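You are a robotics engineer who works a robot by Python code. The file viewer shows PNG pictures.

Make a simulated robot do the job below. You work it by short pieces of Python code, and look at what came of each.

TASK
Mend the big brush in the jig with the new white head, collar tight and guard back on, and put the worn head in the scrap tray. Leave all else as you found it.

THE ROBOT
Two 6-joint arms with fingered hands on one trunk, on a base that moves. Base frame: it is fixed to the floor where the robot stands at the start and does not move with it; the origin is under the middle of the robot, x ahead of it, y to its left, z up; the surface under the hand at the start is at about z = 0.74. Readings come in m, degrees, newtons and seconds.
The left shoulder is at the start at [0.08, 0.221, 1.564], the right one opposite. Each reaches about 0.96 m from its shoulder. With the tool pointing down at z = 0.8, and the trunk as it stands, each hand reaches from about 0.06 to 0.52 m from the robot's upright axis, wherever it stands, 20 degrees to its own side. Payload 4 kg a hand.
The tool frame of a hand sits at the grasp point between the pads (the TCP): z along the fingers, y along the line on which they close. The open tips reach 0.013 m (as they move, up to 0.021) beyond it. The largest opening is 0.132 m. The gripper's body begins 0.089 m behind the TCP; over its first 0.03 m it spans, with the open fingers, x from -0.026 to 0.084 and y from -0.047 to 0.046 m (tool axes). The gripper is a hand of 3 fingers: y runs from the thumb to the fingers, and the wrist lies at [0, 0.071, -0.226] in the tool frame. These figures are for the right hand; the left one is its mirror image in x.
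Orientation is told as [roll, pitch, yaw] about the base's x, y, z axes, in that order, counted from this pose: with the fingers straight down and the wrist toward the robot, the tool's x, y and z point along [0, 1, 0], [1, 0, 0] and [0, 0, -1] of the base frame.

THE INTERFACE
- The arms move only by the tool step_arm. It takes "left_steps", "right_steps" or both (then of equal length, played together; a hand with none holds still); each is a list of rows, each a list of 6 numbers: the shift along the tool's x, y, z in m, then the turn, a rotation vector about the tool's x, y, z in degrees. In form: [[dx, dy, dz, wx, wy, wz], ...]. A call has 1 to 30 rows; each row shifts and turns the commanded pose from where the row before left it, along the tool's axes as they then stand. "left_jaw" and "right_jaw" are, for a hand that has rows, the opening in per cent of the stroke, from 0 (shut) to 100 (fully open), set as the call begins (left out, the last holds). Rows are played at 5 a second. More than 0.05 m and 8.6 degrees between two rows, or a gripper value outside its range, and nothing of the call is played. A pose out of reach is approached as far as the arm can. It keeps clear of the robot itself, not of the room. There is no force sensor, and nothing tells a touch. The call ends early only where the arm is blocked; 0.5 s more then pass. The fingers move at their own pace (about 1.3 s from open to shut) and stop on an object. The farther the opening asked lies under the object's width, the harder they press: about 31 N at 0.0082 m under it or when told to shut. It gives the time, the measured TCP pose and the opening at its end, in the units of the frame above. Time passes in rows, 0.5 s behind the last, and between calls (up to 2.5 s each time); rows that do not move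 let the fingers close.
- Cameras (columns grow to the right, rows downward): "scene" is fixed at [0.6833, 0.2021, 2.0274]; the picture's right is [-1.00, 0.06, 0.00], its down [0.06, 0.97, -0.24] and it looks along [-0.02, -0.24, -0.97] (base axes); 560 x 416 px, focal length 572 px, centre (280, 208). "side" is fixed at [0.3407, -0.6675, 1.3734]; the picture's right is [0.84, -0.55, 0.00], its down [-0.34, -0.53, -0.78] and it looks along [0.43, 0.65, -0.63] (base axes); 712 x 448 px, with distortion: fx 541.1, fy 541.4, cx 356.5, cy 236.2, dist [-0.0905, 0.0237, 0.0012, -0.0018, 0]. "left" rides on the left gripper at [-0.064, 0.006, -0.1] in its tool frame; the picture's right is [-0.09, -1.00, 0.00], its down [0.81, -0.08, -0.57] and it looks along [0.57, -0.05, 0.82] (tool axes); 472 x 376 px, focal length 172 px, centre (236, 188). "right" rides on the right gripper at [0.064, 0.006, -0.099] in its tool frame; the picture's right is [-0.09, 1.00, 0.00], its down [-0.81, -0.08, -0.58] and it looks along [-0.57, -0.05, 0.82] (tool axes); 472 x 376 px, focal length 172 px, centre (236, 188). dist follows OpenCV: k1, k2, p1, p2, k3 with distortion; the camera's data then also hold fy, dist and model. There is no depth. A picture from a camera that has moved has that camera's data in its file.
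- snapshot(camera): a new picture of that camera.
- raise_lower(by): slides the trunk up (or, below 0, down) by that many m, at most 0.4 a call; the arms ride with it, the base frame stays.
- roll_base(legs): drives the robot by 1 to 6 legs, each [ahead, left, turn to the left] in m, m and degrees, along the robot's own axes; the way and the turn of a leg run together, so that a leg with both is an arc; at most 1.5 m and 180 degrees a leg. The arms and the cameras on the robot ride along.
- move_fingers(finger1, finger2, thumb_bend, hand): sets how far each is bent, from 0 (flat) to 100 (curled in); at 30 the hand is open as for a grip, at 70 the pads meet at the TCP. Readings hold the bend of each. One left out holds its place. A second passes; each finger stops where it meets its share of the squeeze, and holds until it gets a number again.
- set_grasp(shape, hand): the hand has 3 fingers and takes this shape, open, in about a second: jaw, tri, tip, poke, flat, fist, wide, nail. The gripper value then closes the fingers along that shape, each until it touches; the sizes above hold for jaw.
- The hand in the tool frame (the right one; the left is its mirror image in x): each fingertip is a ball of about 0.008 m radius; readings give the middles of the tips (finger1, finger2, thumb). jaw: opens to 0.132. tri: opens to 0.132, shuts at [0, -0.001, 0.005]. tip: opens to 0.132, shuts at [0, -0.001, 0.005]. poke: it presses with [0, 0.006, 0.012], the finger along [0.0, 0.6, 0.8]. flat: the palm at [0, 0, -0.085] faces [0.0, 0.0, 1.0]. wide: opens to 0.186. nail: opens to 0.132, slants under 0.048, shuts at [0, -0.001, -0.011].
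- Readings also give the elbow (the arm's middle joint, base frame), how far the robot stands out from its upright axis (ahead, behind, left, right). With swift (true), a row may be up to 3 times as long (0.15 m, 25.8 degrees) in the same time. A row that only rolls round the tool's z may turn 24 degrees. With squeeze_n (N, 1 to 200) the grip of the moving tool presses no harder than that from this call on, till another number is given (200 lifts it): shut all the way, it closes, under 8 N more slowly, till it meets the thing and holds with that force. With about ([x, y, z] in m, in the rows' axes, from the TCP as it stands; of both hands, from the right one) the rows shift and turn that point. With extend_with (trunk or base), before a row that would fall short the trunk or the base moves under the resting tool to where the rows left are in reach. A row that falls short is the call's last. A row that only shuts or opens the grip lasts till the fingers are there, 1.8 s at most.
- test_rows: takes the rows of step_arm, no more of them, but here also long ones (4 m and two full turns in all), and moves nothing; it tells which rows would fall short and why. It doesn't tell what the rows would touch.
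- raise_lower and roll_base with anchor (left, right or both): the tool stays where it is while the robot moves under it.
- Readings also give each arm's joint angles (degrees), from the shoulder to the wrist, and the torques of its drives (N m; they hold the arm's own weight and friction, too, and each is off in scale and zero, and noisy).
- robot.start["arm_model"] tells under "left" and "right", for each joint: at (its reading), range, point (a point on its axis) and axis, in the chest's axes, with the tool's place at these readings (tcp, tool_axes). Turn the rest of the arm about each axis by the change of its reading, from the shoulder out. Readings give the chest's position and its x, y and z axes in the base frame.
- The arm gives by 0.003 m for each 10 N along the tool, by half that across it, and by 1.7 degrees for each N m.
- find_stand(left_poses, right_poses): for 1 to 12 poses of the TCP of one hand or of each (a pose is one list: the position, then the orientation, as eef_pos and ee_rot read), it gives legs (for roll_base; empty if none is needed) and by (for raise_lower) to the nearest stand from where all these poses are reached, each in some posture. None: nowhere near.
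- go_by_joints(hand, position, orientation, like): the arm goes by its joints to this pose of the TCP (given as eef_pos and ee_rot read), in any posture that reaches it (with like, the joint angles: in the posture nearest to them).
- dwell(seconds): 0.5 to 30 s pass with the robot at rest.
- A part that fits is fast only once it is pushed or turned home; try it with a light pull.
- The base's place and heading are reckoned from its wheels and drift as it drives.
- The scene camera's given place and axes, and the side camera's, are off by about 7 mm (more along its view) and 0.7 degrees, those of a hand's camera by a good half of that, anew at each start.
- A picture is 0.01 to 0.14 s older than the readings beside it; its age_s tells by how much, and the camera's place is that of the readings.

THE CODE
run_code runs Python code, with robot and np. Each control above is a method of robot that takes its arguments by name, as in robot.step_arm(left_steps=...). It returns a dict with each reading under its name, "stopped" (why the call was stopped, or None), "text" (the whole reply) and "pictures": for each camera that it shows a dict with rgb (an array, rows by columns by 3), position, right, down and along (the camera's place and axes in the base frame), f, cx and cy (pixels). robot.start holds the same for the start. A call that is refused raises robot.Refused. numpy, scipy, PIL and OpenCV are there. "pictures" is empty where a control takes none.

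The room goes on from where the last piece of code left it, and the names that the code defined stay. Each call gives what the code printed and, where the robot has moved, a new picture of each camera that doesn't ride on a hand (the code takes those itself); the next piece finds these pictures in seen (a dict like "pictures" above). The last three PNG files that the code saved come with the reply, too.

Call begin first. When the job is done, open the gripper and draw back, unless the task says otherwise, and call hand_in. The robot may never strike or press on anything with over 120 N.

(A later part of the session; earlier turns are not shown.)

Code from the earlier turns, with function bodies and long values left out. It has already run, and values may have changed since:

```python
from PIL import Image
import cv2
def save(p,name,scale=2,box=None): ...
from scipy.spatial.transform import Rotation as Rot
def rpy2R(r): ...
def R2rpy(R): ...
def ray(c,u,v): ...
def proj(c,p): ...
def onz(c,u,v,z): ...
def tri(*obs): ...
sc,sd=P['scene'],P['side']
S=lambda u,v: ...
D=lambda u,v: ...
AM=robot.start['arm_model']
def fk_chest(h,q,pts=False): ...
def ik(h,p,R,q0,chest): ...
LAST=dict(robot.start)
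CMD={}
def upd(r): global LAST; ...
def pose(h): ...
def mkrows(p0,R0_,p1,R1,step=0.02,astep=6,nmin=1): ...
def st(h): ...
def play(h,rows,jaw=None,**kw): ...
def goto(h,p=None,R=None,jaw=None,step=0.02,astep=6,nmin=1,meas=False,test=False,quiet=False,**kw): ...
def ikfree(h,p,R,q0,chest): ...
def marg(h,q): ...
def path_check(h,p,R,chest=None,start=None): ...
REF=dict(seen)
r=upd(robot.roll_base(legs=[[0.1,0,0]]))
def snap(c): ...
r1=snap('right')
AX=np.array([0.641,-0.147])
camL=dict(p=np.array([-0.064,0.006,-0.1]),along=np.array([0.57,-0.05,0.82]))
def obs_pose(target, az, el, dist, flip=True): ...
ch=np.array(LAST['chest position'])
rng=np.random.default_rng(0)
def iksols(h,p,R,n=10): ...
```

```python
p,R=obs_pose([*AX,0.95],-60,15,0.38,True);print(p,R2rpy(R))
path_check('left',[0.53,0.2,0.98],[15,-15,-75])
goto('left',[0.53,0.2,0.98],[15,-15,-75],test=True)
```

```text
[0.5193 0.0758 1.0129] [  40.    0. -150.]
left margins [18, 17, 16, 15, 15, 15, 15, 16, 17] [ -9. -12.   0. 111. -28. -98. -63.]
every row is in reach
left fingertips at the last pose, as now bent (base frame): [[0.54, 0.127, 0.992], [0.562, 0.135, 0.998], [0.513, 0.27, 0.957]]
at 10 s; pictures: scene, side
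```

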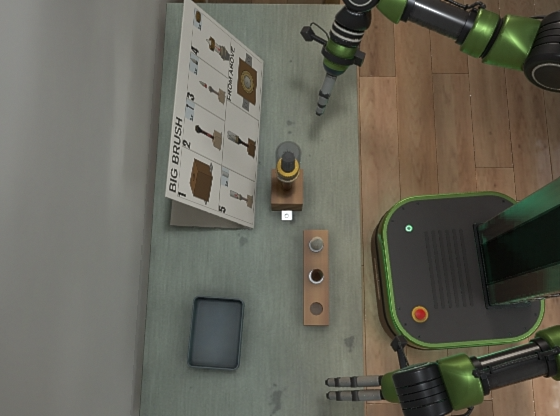

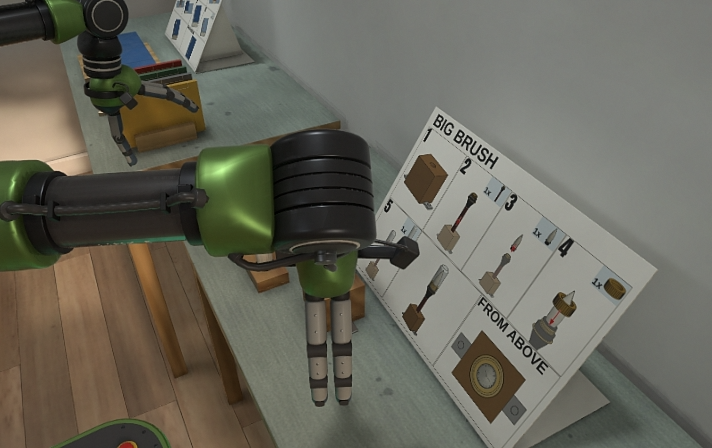

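```python
goto('left',[0.53,0.2,0.98],[15,-15,-75])
p,R=obs_pose([*AX,0.95],-60,15,0.38,True)
path_check('left',p,R)
goto('left',p,R)
L1=snap('left');save(L1,'a.png',2)
r=upd(robot.move_fingers(finger1=10,finger2=10,thumb_bend=10,hand='left'));print(r['left_fingertips'],r['left_bend'])
L2=snap('left');save(L2,'b.png',2)
```

```text
left t 13.6 pos [0.5295 0.2001 0.9801] rot [14.9, -15.1, -74.8] w 0.132 q [-8.9, -12.2, 0.0, 111.9, -28.5, -98.2, -63.5] err [-0.5  0.1  0.1] [-0.1  0.1  0.2] stop None
left margins [16, 23, 30, 30, 29, 28, 28, 28, 29] [ -15.  -26.    0.  118.  -10.  -39. -116.]
left t 16.8 pos [0.5191 0.0775 1.013 ] rot [40.1, -0.2, -149.9] w 0.132 q [-14.5, -26.0, 0.0, 118.4, -9.2, -38.8, -115.9] err [-0.2  1.7  0.1] [-0.2  0.1  0.1] stop None
[[-0.0128, 0.0951, -0.0062], [0.0122, 0.0938, -0.0066], [0.0005, -0.0962, -0.0069]] [10.0, 10.0, 17.0]
at 18 s; pictures: scene, side, a.png, b.png
```

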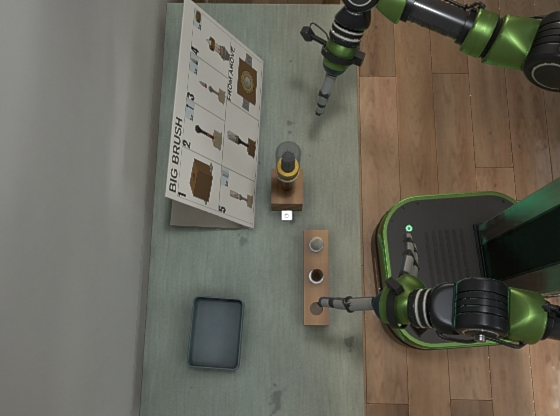

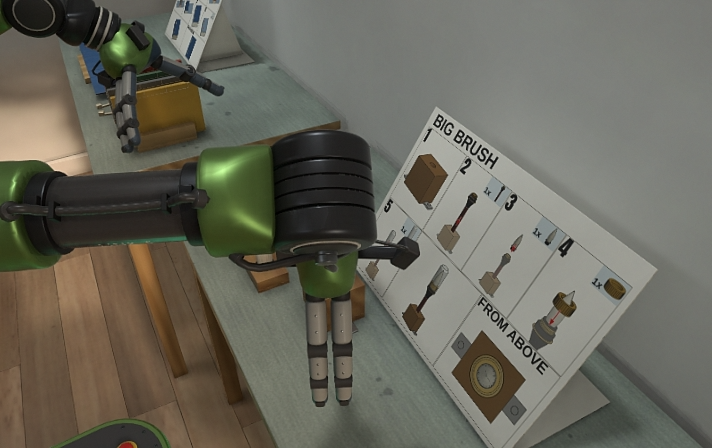

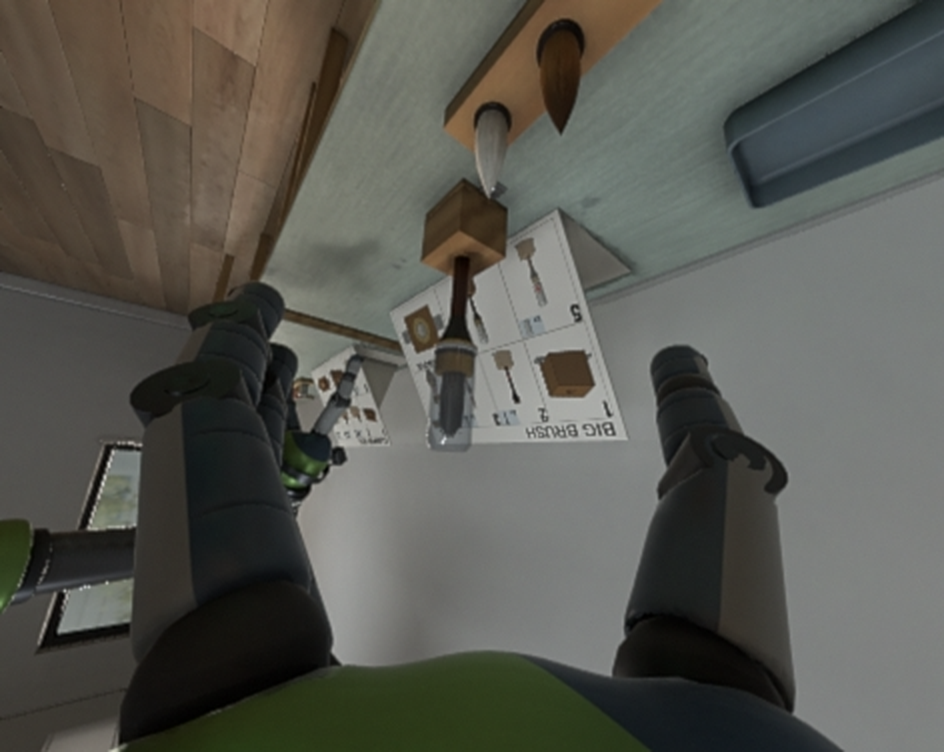

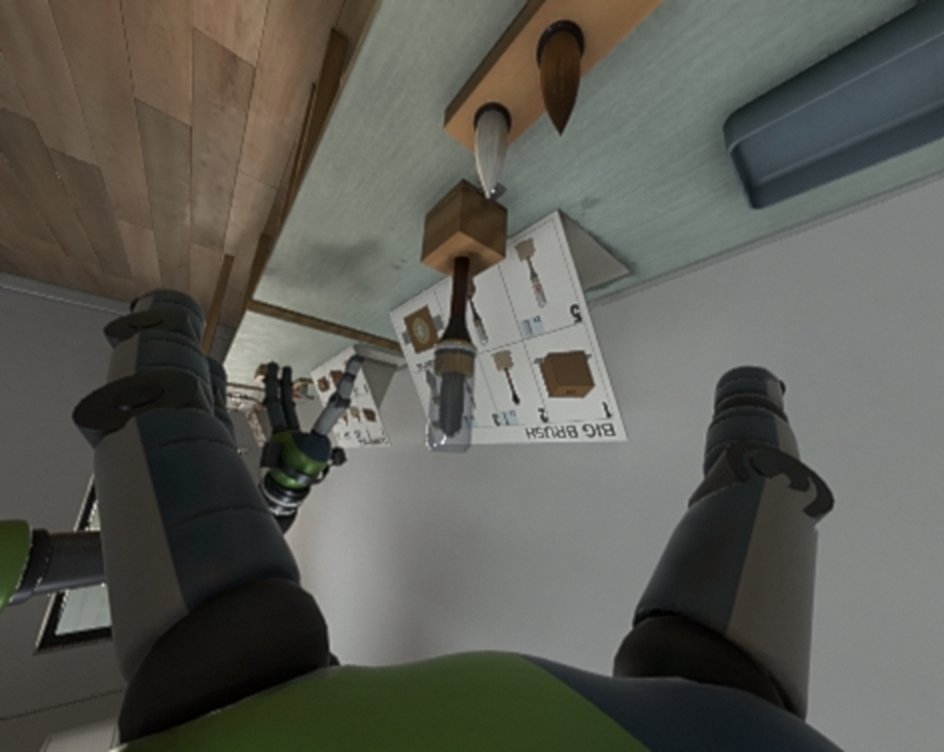

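```python
p,R=obs_pose([*AX,0.95],-60,10,0.24,True);goto('left',p,R);L3=snap('left')
p,R=obs_pose([*AX,0.95],-60,10,0.16,True);goto('left',p,R,step=0.015);L4=snap('left')
def savef(c,name,scale,box):
    im=Image.fromarray(c['rgb']).crop(box);im=im.resize((int(im.width*scale),int(im.height*scale)),Image.BICUBIC).rotate(180);im.save(name)
save(L3,'a.png',2.5);save(L4,'b.png',5,(136,50,336,320))
```

```text
left t 19.9 pos [ 0.5853 -0.0391  0.9664] rot [45.1, -0.4, -149.9] w 0.1748 q [-30.5, -10.3, 0.0, 96.3, -30.8, -34.6, -84.9] err [-0.7  0.6  0.2] [-0.3  0.3  0.1] stop None
left t 21.8 pos [ 0.6263 -0.1065  0.9526] rot [45.1, -0.5, -150.0] w 0.1748 q [-36.2, 0.8, 0.0, 82.6, -39.0, -35.8, -74.2] err [0.9 1.5 0.3] [-0.3  0.4  0. ] stop None
at 22 s; pictures: scene, side, a.png, b.png
```

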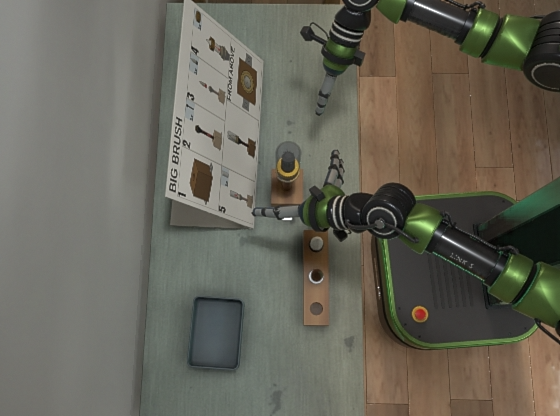

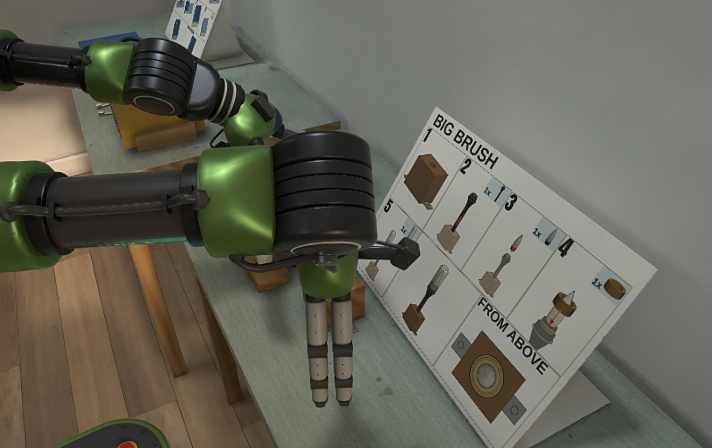

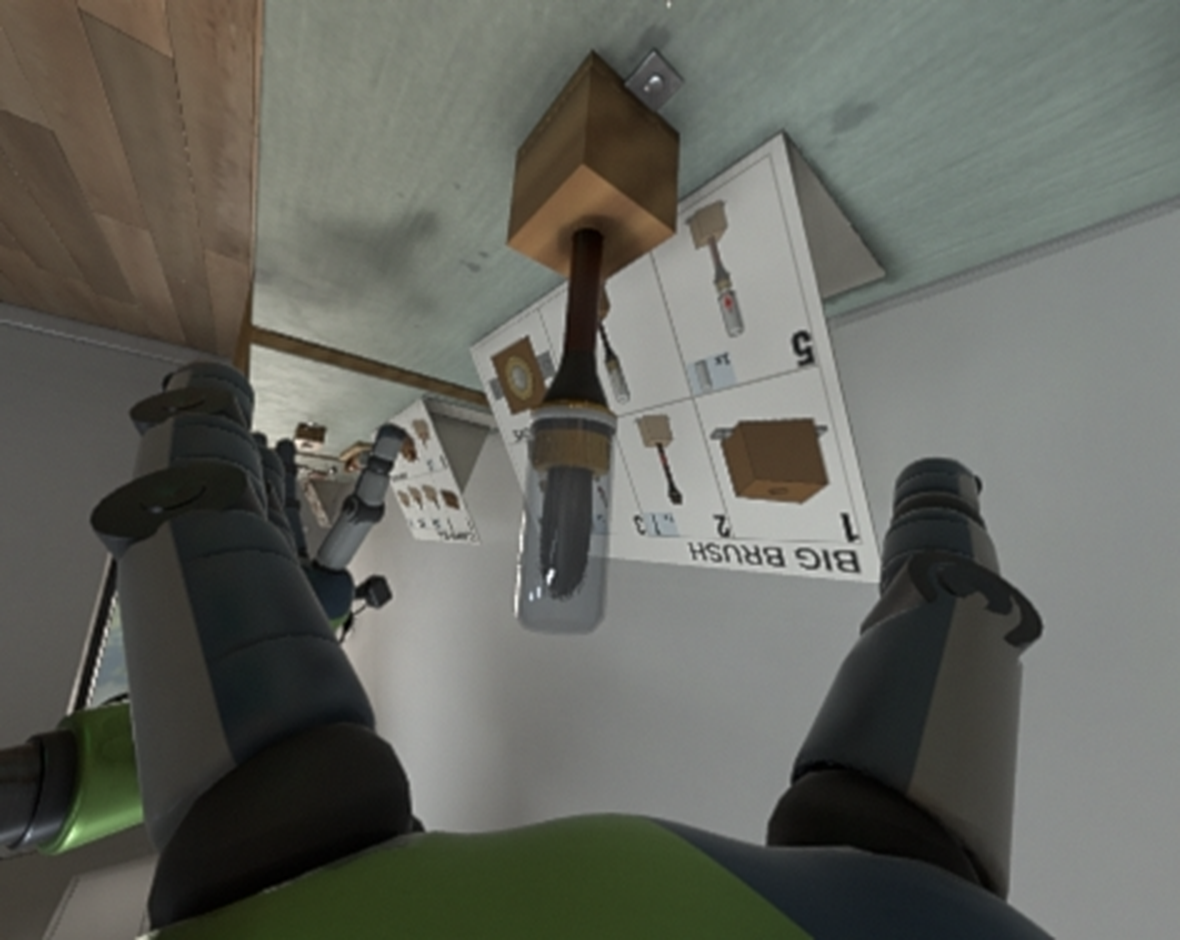

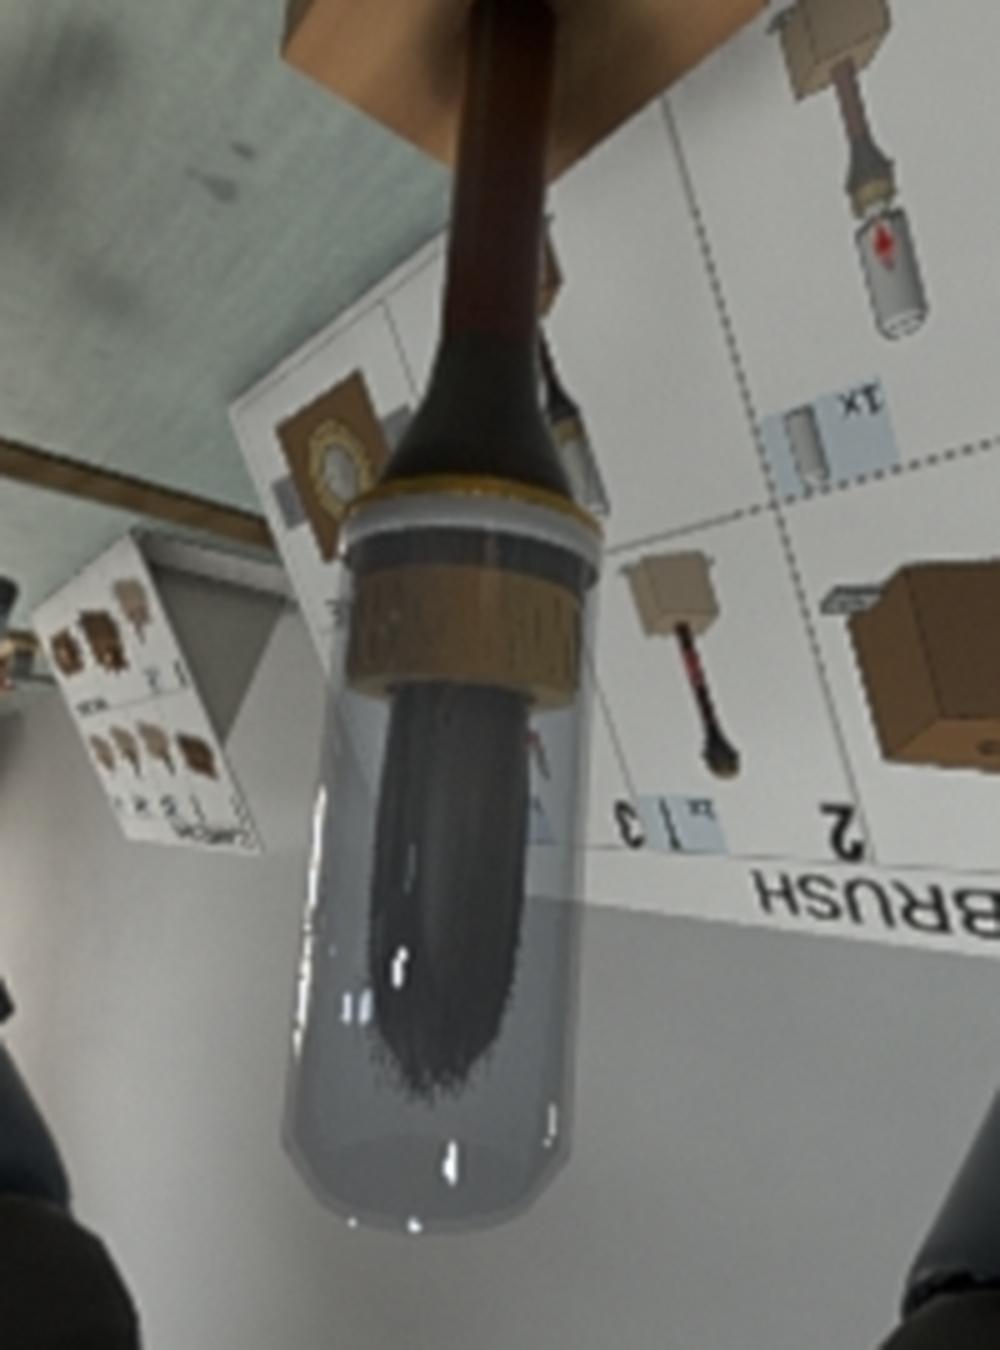

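```python
from PIL import ImageDraw
def projN(c,Pn):
    d=Pn-c['position'];q=np.stack([d@c['right'],d@c['down'],d@c['along']],-1)
    x,y=q[...,0]/q[...,2],q[...,1]/q[...,2]
    if 'dist' in c:
        k1,k2,p1,p2,k3=c['dist'];r2=x*x+y*y;k=1+k1*r2+k2*r2*r2
        x,y=x*k+2*p1*x*y+p2*(r2+2*x*x),y*k+p1*(r2+2*y*y)+2*p2*x*y
        return c['cx']+c['f']*x,c['cy']+c['fy']*y
    return c['cx']+c['f']*x,c['cy']+c['f']*y
def rect(c,ax,z0,z1,w=0.05,s=6000,gain=1.4,grid=True):
    ax=np.array([ax[0],ax[1],0]);d=ax-c['position'];d[2]=0;d/=np.linalg.norm(d);rt=np.array([d[1],-d[0],0])
    us=np.arange(-w,w,1/s);zs=np.arange(z1,z0,-1/s)
    Pn=ax+us[None,:,None]*rt+zs[:,None,None]*np.array([0,0,1.])
    u,v=projN(c,Pn)
    im=cv2.remap(c['rgb'],(u-0.5).astype(np.float32),(v-0.5).astype(np.float32),cv2.INTER_CUBIC)
    im=Image.fromarray(np.clip(255*(im/255.)**0.8*gain,0,255).astype(np.uint8));dr=ImageDraw.Draw(im)
    if grid:
        for z in np.arange(np.ceil(z0*100),z1*100+.01)/100:
            y=(z1-z)*s;dr.line([0,y,14,y],fill=(255,255,0));dr.line([im.width-14,y,im.width,y],fill=(255,255,0));dr.text((16,y-5),'%.2f'%z,fill=(255,255,0))
            dr.line([w*s-4,y,w*s+4,y],fill=(0,255,255));dr.line([w*s,y-4,w*s,y+4],fill=(0,255,255))
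        for x in np.arange(-np.floor(w*100),w*100+.01)/100:
            X=(x+w)*s;dr.line([X,0,X,12],fill=(255,255,0));dr.line([X,im.height-12,X,im.height],fill=(255,255,0))
    return im
def cat(ims,name):
    W=sum(i.width for i in ims);H=max(i.height for i in ims);o=Image.new('RGB',(W,H));x=0
    for i in ims:o.paste(i,(x,0));x+=i.width
    o.save(name)
cat([rect(c,AX,0.79,1.06,0.045,4500) for c in (L4,L3,REF['side'])],'a.png')
# jig top corners from left views
print('near corner',tri((L2,465/2,229/2),(L3,583/2.5,165/2.5)))
print('left corner',tri((L2,421/2,259/2),(L3,508/2.5,243/2.5),(L4,136+281/5,50+54/5),(r1,226/2,298/2)))
print('white tip',tri((L2,489/2,198/2),(r1,101/2,447/2)),tri((L2,489/2,198/2),(sd,210+404/8,130+785/8)))
print('dark tip',tri((L2,561/2,134/2),(r1,60/2,474/2)),tri((L2,561/2,134/2),(sd,210+285/8,130+606/8)))
print('white base',tri((L2,492/2,119/2),(r1,170/2,390/2)),tri((L2,492/2,119/2),(sd,210+441/8,130+1072/8)))
```

```text
near corner (array([ 0.6173, -0.1085,  0.7978]), [0.0036, 0.0036])
left corner (array([ 0.6025, -0.1783,  0.8078]), [0.0022, 0.0006, 0.0022, 0.0015])
white tip (array([ 0.5844, -0.0141,  0.8421]), [0.0014, 0.0014]) (array([ 0.5851, -0.0151,  0.8405]), [0.0016, 0.0016])
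dark tip (array([0.5895, 0.0549, 0.8396]), [0.0014, 0.0014]) (array([0.5899, 0.0551, 0.8398]), [0.0009, 0.0009])
white base (array([ 0.5827, -0.0122,  0.7657]), [0.0001, 0.0001]) (array([ 0.5837, -0.0143,  0.7624]), [0.0005, 0.0005])
at 22 s; pictures: a.png
```

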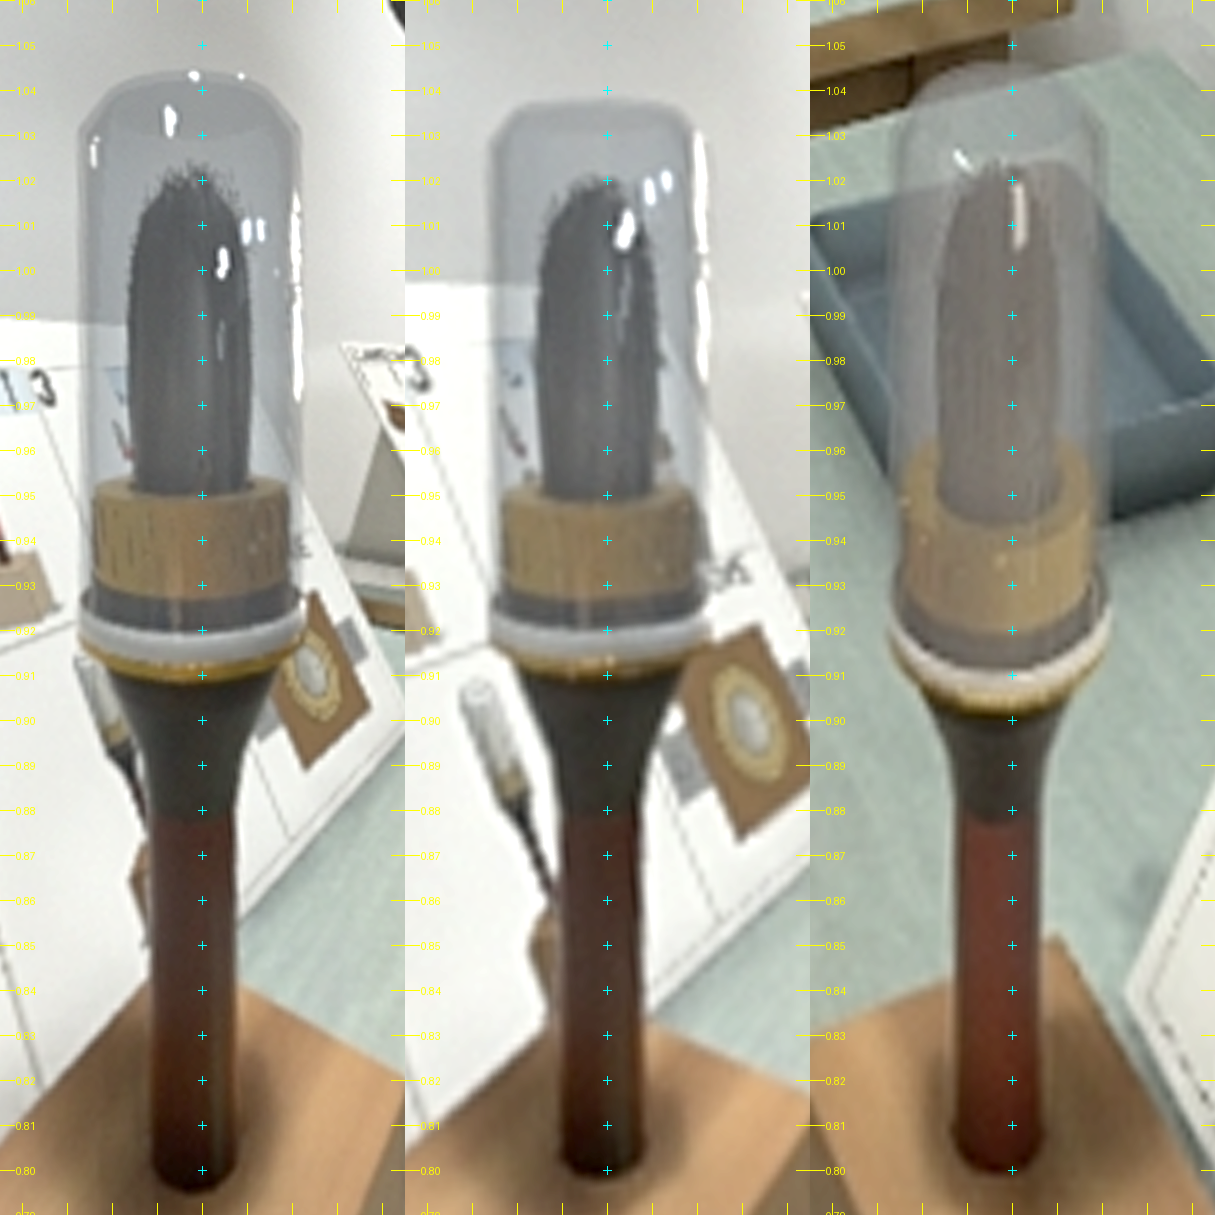

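```python
AX=np.array([0.640,-0.142])
p,R=obs_pose([*AX,0.96],-60,8,0.23,True);goto('left',p,R);OBS=(p,R)
goto('right',[0.55,-0.30,1.08],[0,0,-120],jaw=65)
goto('right',[*AX,1.08],[0,0,-120])
Ra=snap('right');La=snap('left');Sa=snap('side')
save(Ra,'b.png',2.5)
cat([rect(c,AX,0.89,1.2,0.07,3500) for c in (La,Sa)],'a.png')
print(LAST['right_fingertips'],LAST['chest position'])
```

```text
left t 23.1 pos [ 0.5907 -0.0423  0.9714] rot [47.0, -0.2, -150.0] w 0.1748 q [-30.3, -10.2, 0.0, 95.9, -31.3, -32.7, -83.4] err [1.  0.6 0.8] [-0.1  0.2 -0. ] stop None
right t 25.2 pos [ 0.5506 -0.3003  1.0781] rot [0.1, -0.2, -120.0] w 0.0865 q [22.7, 0.1, 0.0, 115.9, 41.2, -105.1, 112.3] err [ 0.6 -0.3 -1.9] [-0.2  0.   0. ] stop None
right t 27.7 pos [ 0.6407 -0.1422  1.0797] rot [0.0, -0.2, -120.0] w 0.0865 q [-2.3, 9.3, 0.0, 105.0, 32.7, -90.1, 129.5] err [ 0.7 -0.2 -0.3] [-0.2  0.1  0. ] stop None
[[0.0126, 0.051, 0.0063], [-0.012, 0.0511, 0.0064], [-0.0007, -0.0512, 0.0037]] [0.1018, -0.0003, 1.5637]
at 28 s; pictures: scene, side, b.png, a.png
```

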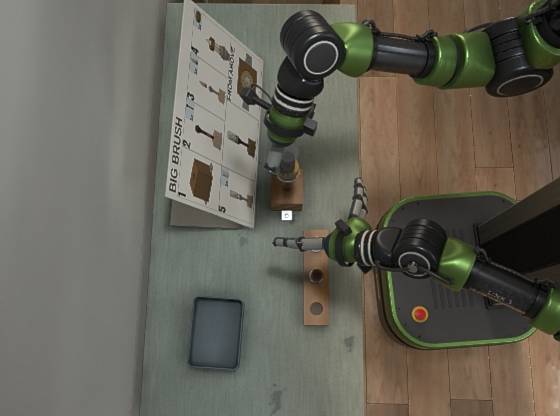

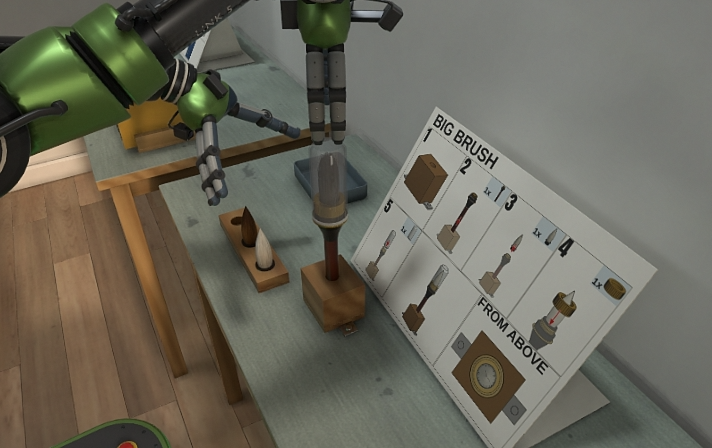

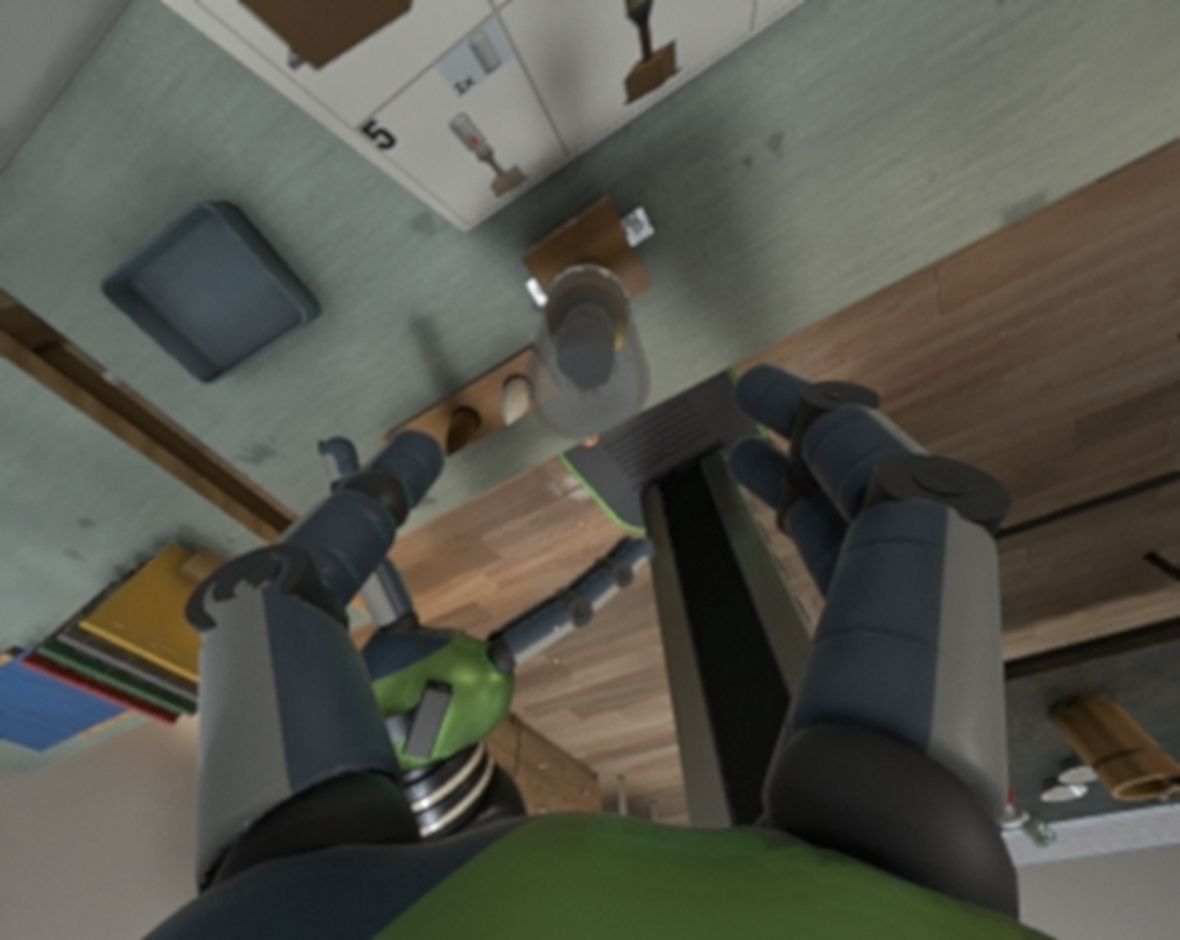

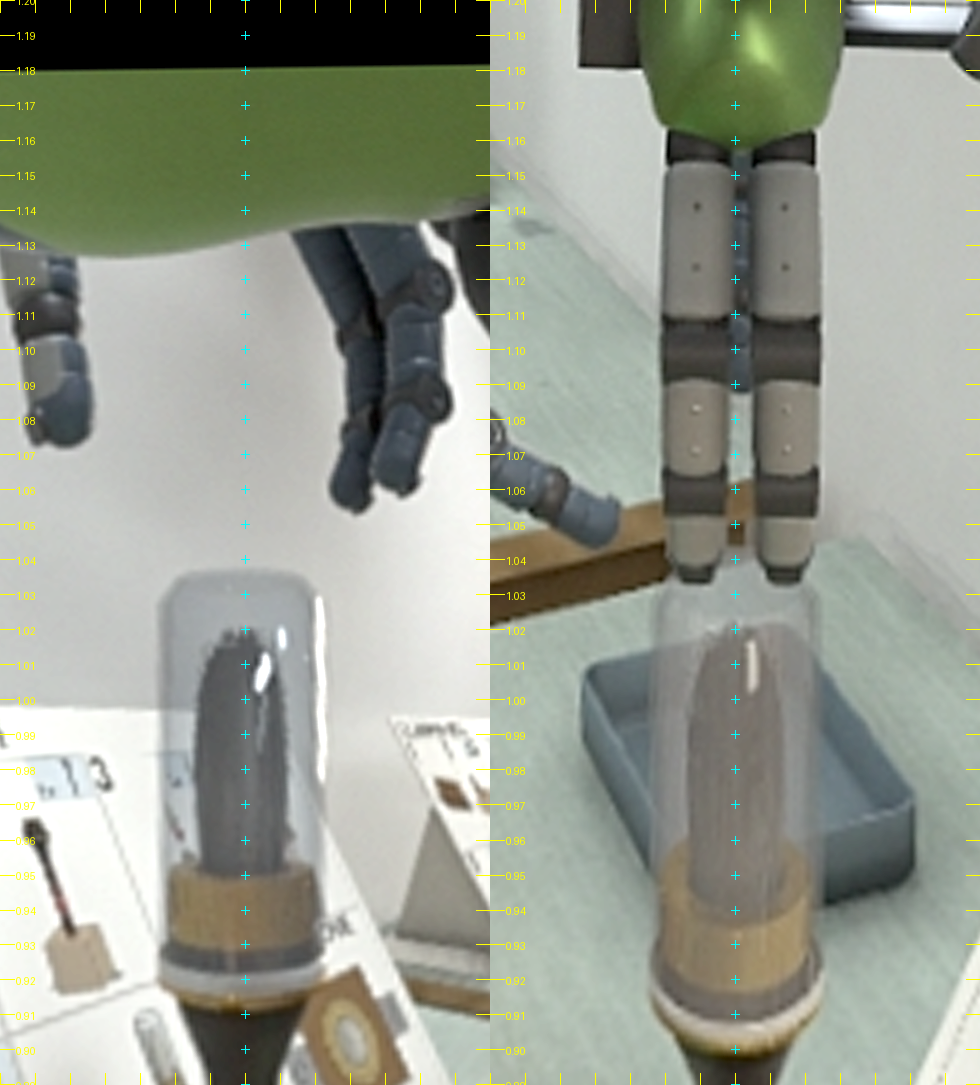

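```python
goto('right',[AX[0]-0.001,AX[1],0.99],step=0.012)
def look(z0=0.89,z1=1.08,w=0.06,s=4500,ax=None,name='a.png',rbox=(116,60,356,300)):
    global Ra,La,Sa
    ax=AX if ax is None else ax
    Ra=snap('right');La=snap('left');Sa=snap('side')
    ims=[rect(c,ax,z0,z1,w,s) for c in (La,Sa)]
    im=Image.fromarray(np.clip(255*(Ra['rgb']/255.)**0.8*1.2,0,255).astype(np.uint8)).crop(rbox)
    k=3;ims.append(im.resize((im.width*k,im.height*k),Image.BICUBIC))
    cat(ims,name)
def tips(h='right'):
    p,R=pose(h);T=np.array(LAST[h+'_fingertips']);W=p+T@R.T
    A=2*(W[1:,:2]-W[0,:2]);b=(W[1:,:2]**2).sum(1)-(W[0,:2]**2).sum()
    c=np.linalg.solve(A,b)
    print('tips',T.tolist(),'circle',c,'r',round(np.linalg.norm(W[0,:2]-c)-0.008,4),'z',W[:,2],'bend',LAST[h+'_bend'],'tq',LAST[h+'_joint torques'])
    return c
look();tips()
```

```text
right t 30.0 pos [ 0.6418 -0.1421  0.9899] rot [0.0, -0.1, -120.0] w 0.0865 q [-2.4, 6.9, 0.0, 92.7, 33.7, -77.7, 121.5] err [ 2.8 -0.1 -0.1] [-0.1  0.  -0. ] stop None
tips [[0.0126, 0.051, 0.0063], [-0.012, 0.0511, 0.0064], [-0.0007, -0.0512, 0.0037]] circle [ 0.6415 -0.1427] r 0.0439 z [0.9837 0.9836 0.9861] bend [44.0, 44.0, 44.0] tq [0.41, 10.33, 1.92, 8.46, 0.29, 0.2, -0.1]
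at 30 s; pictures: scene, side, a.png
```

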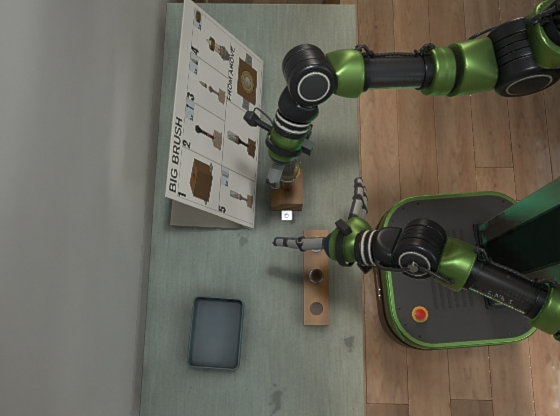

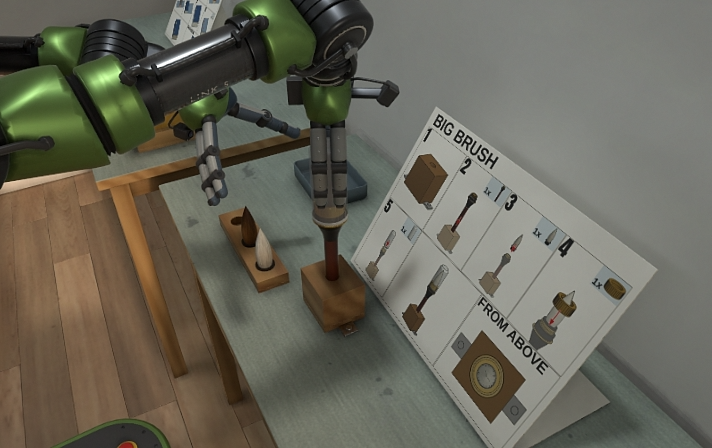

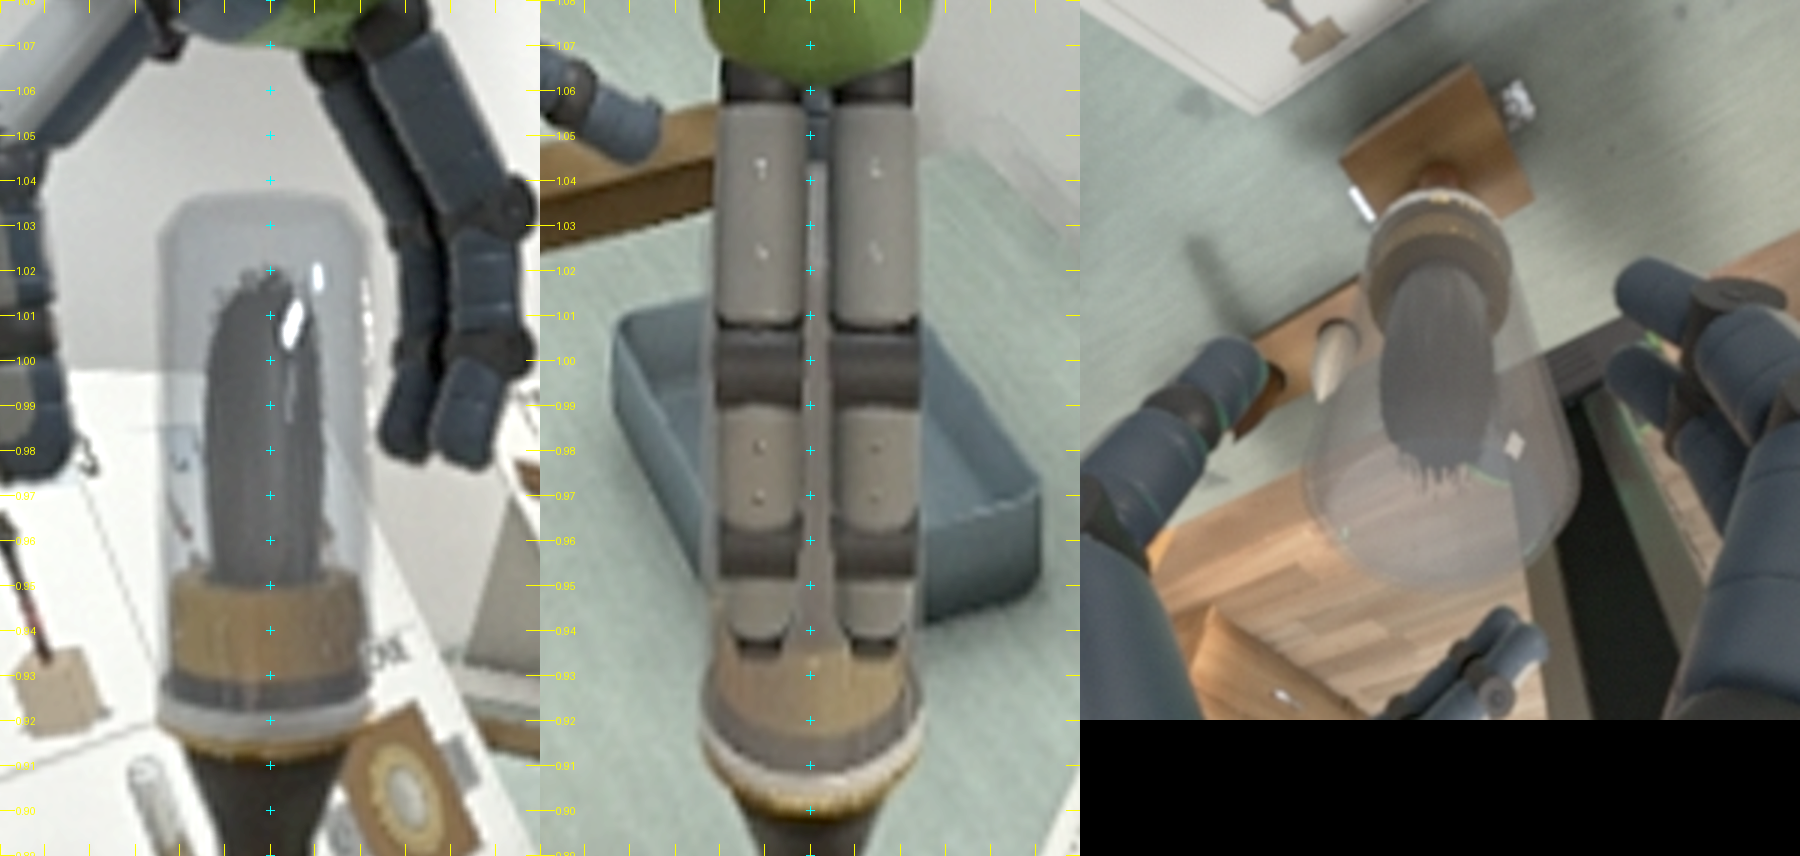

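```python
def fine(h,p,R=None,n=2,tol=0.0004,**kw):
    p=np.array(p,float);R=CMD[h][1] if R is None else (rpy2R(R) if np.ndim(R)==1 else R)
    for i in range(n):
        pm,Rm=pose(h)
        if i>0 and np.linalg.norm(pm-p)<tol: break
        if not goto(h,p,R,meas=True,quiet=True,**kw): break
    st(h)
def grip(h,jaw,sq=None,n=1):
    kw={} if sq is None else dict(squeeze_n=sq)
    play(h,[[0]*6]*n,jaw,**kw);st(h)
fine('right',[0.6405,-0.1414,0.99],[0,0,-120])
grip('right',0,8);tips()
grip('right',None,n=3);tips()
look()
```

```text
right t 31.5 pos [ 0.6404 -0.141   0.9905] rot [0.0, -0.1, -120.0] w 0.0865 q [-2.6, 6.5, 0.0, 93.3, 33.5, -77.8, 121.8] err [-0.1  0.4  0.5] [-0.1  0.  -0. ] stop None
right t 34.4 pos [ 0.6405 -0.1408  0.9902] rot [0.0, -0.1, -120.0] w 0.0419 q [-2.6, 6.5, 0.0, 93.2, 33.5, -77.8, 121.8] err [0.  0.6 0.2] [-0.1  0.  -0. ] stop None
tips [[0.0125, 0.0304, 0.0051], [-0.0121, 0.0291, 0.0054], [-0.0006, -0.0287, 0.0041]] circle [ 0.641  -0.1432] r 0.0226 z [0.9852 0.9849 0.986 ] bend [57.0, 57.0, 58.0] tq [0.1, 11.66, 2.32, 9.95, 0.53, 0.13, -0.08]
right t 35.1 pos [ 0.6406 -0.1405  0.9904] rot [0.0, -0.2, -120.0] w 0.0416 q [-2.7, 6.6, 0.0, 93.3, 33.4, -77.8, 121.9] err [0.1 0.9 0.4] [-0.2  0.1  0. ] stop None
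tips [[0.0125, 0.0304, 0.0051], [-0.0121, 0.0291, 0.0054], [-0.0006, -0.0287, 0.0041]] circle [ 0.6411 -0.1429] r 0.0226 z [0.9854 0.9851 0.9862] bend [56.0, 57.0, 58.0] tq [0.21, 11.5, 2.13, 10.03, 0.79, 0.29, -0.06]
at 35 s; pictures: scene, side, a.png
```

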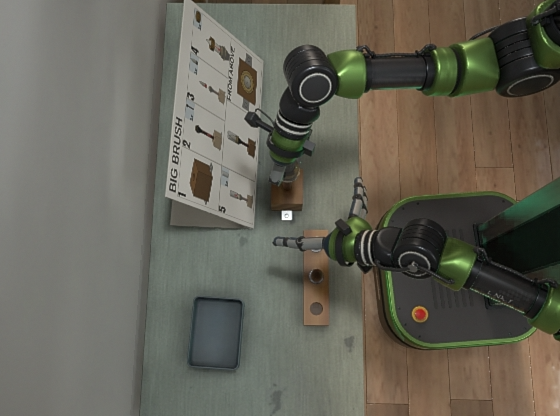

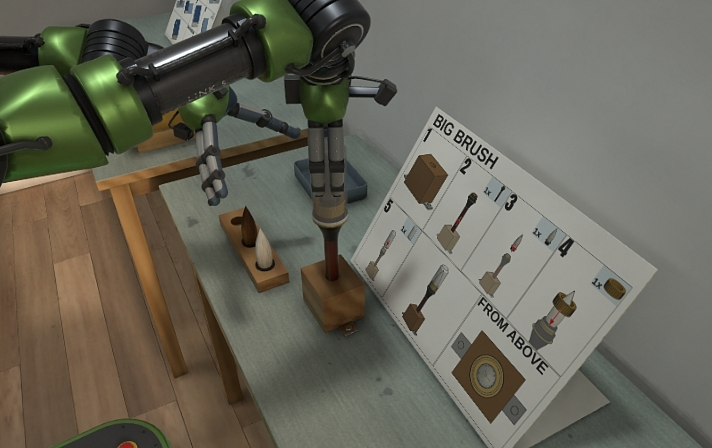

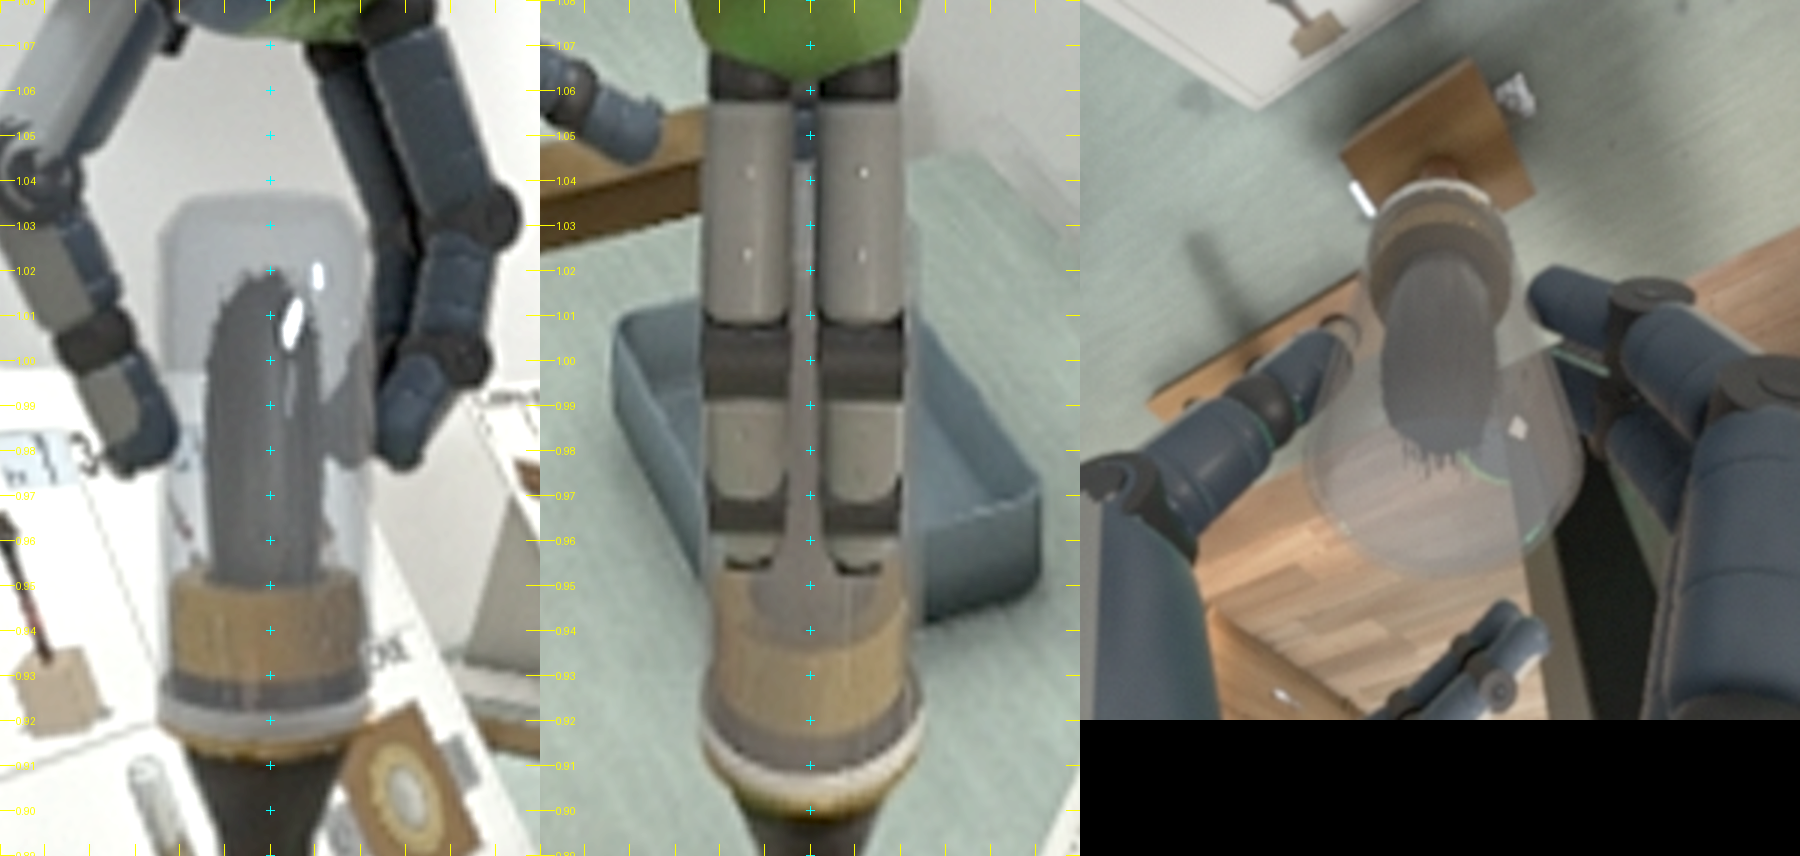

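```python
grip('right',45)
fine('right',[0.6414,-0.1414,0.99],[0,0,-120])
grip('right',0,20);tips()
G_pick=pose('right')
goto('right',CMD['right'][0]+[0,0,0.008],step=0.002);tips()
look(0.79,1.08,0.06,3500)
```

```text
right t 36.3 pos [ 0.639  -0.1399  0.9911] rot [0.1, -0.1, -120.0] w 0.0584 q [-2.6, 6.6, 0.0, 93.4, 33.5, -77.8, 121.9] err [-1.5  1.5  1.1] [-0.1 -0.   0. ] stop None
right t 37.4 pos [ 0.6417 -0.1416  0.9911] rot [-0.2, -0.1, -119.9] w 0.0584 q [-2.4, 6.8, 0.0, 93.0, 33.7, -77.9, 121.7] err [ 0.3 -0.2  1.1] [0.  0.2 0.1] stop None
right t 38.7 pos [ 0.6387 -0.1424  0.9896] rot [-0.2, -0.2, -119.8] w 0.0422 q [-2.5, 6.8, 0.0, 92.9, 33.6, -77.9, 121.7] err [-2.7 -1.  -0.4] [-0.1  0.3  0.2] stop None
tips [[0.0123, 0.0295, 0.0048], [-0.0116, 0.0277, 0.0051], [0.0004, -0.0291, 0.0027]] circle [ 0.6403 -0.1445] r 0.0222 z [0.9849 0.9846 0.9868] bend [57.0, 58.0, 57.0] tq [0.56, 11.48, 1.9, 9.54, 0.41, 0.25, -0.15]
right t 40.0 pos [ 0.6415 -0.1408  0.9993] rot [-0.2, -0.2, -119.9] w 0.0423 q [-2.5, 7.1, 0.0, 94.0, 33.4, -79.1, 122.6] err [0.1 0.6 1.3] [-0.1  0.3  0.1] stop None
tips [[0.0123, 0.0295, 0.0048], [-0.0116, 0.0277, 0.0051], [-0.0004, -0.0282, 0.0027]] circle [ 0.6428 -0.1432] r 0.0218 z [0.9946 0.9943 0.9965] bend [57.0, 58.0, 57.0] tq [0.22, 10.78, 1.91, 8.94, 0.45, 0.16, -0.07]
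at 40 s; pictures: scene, side, a.png
```

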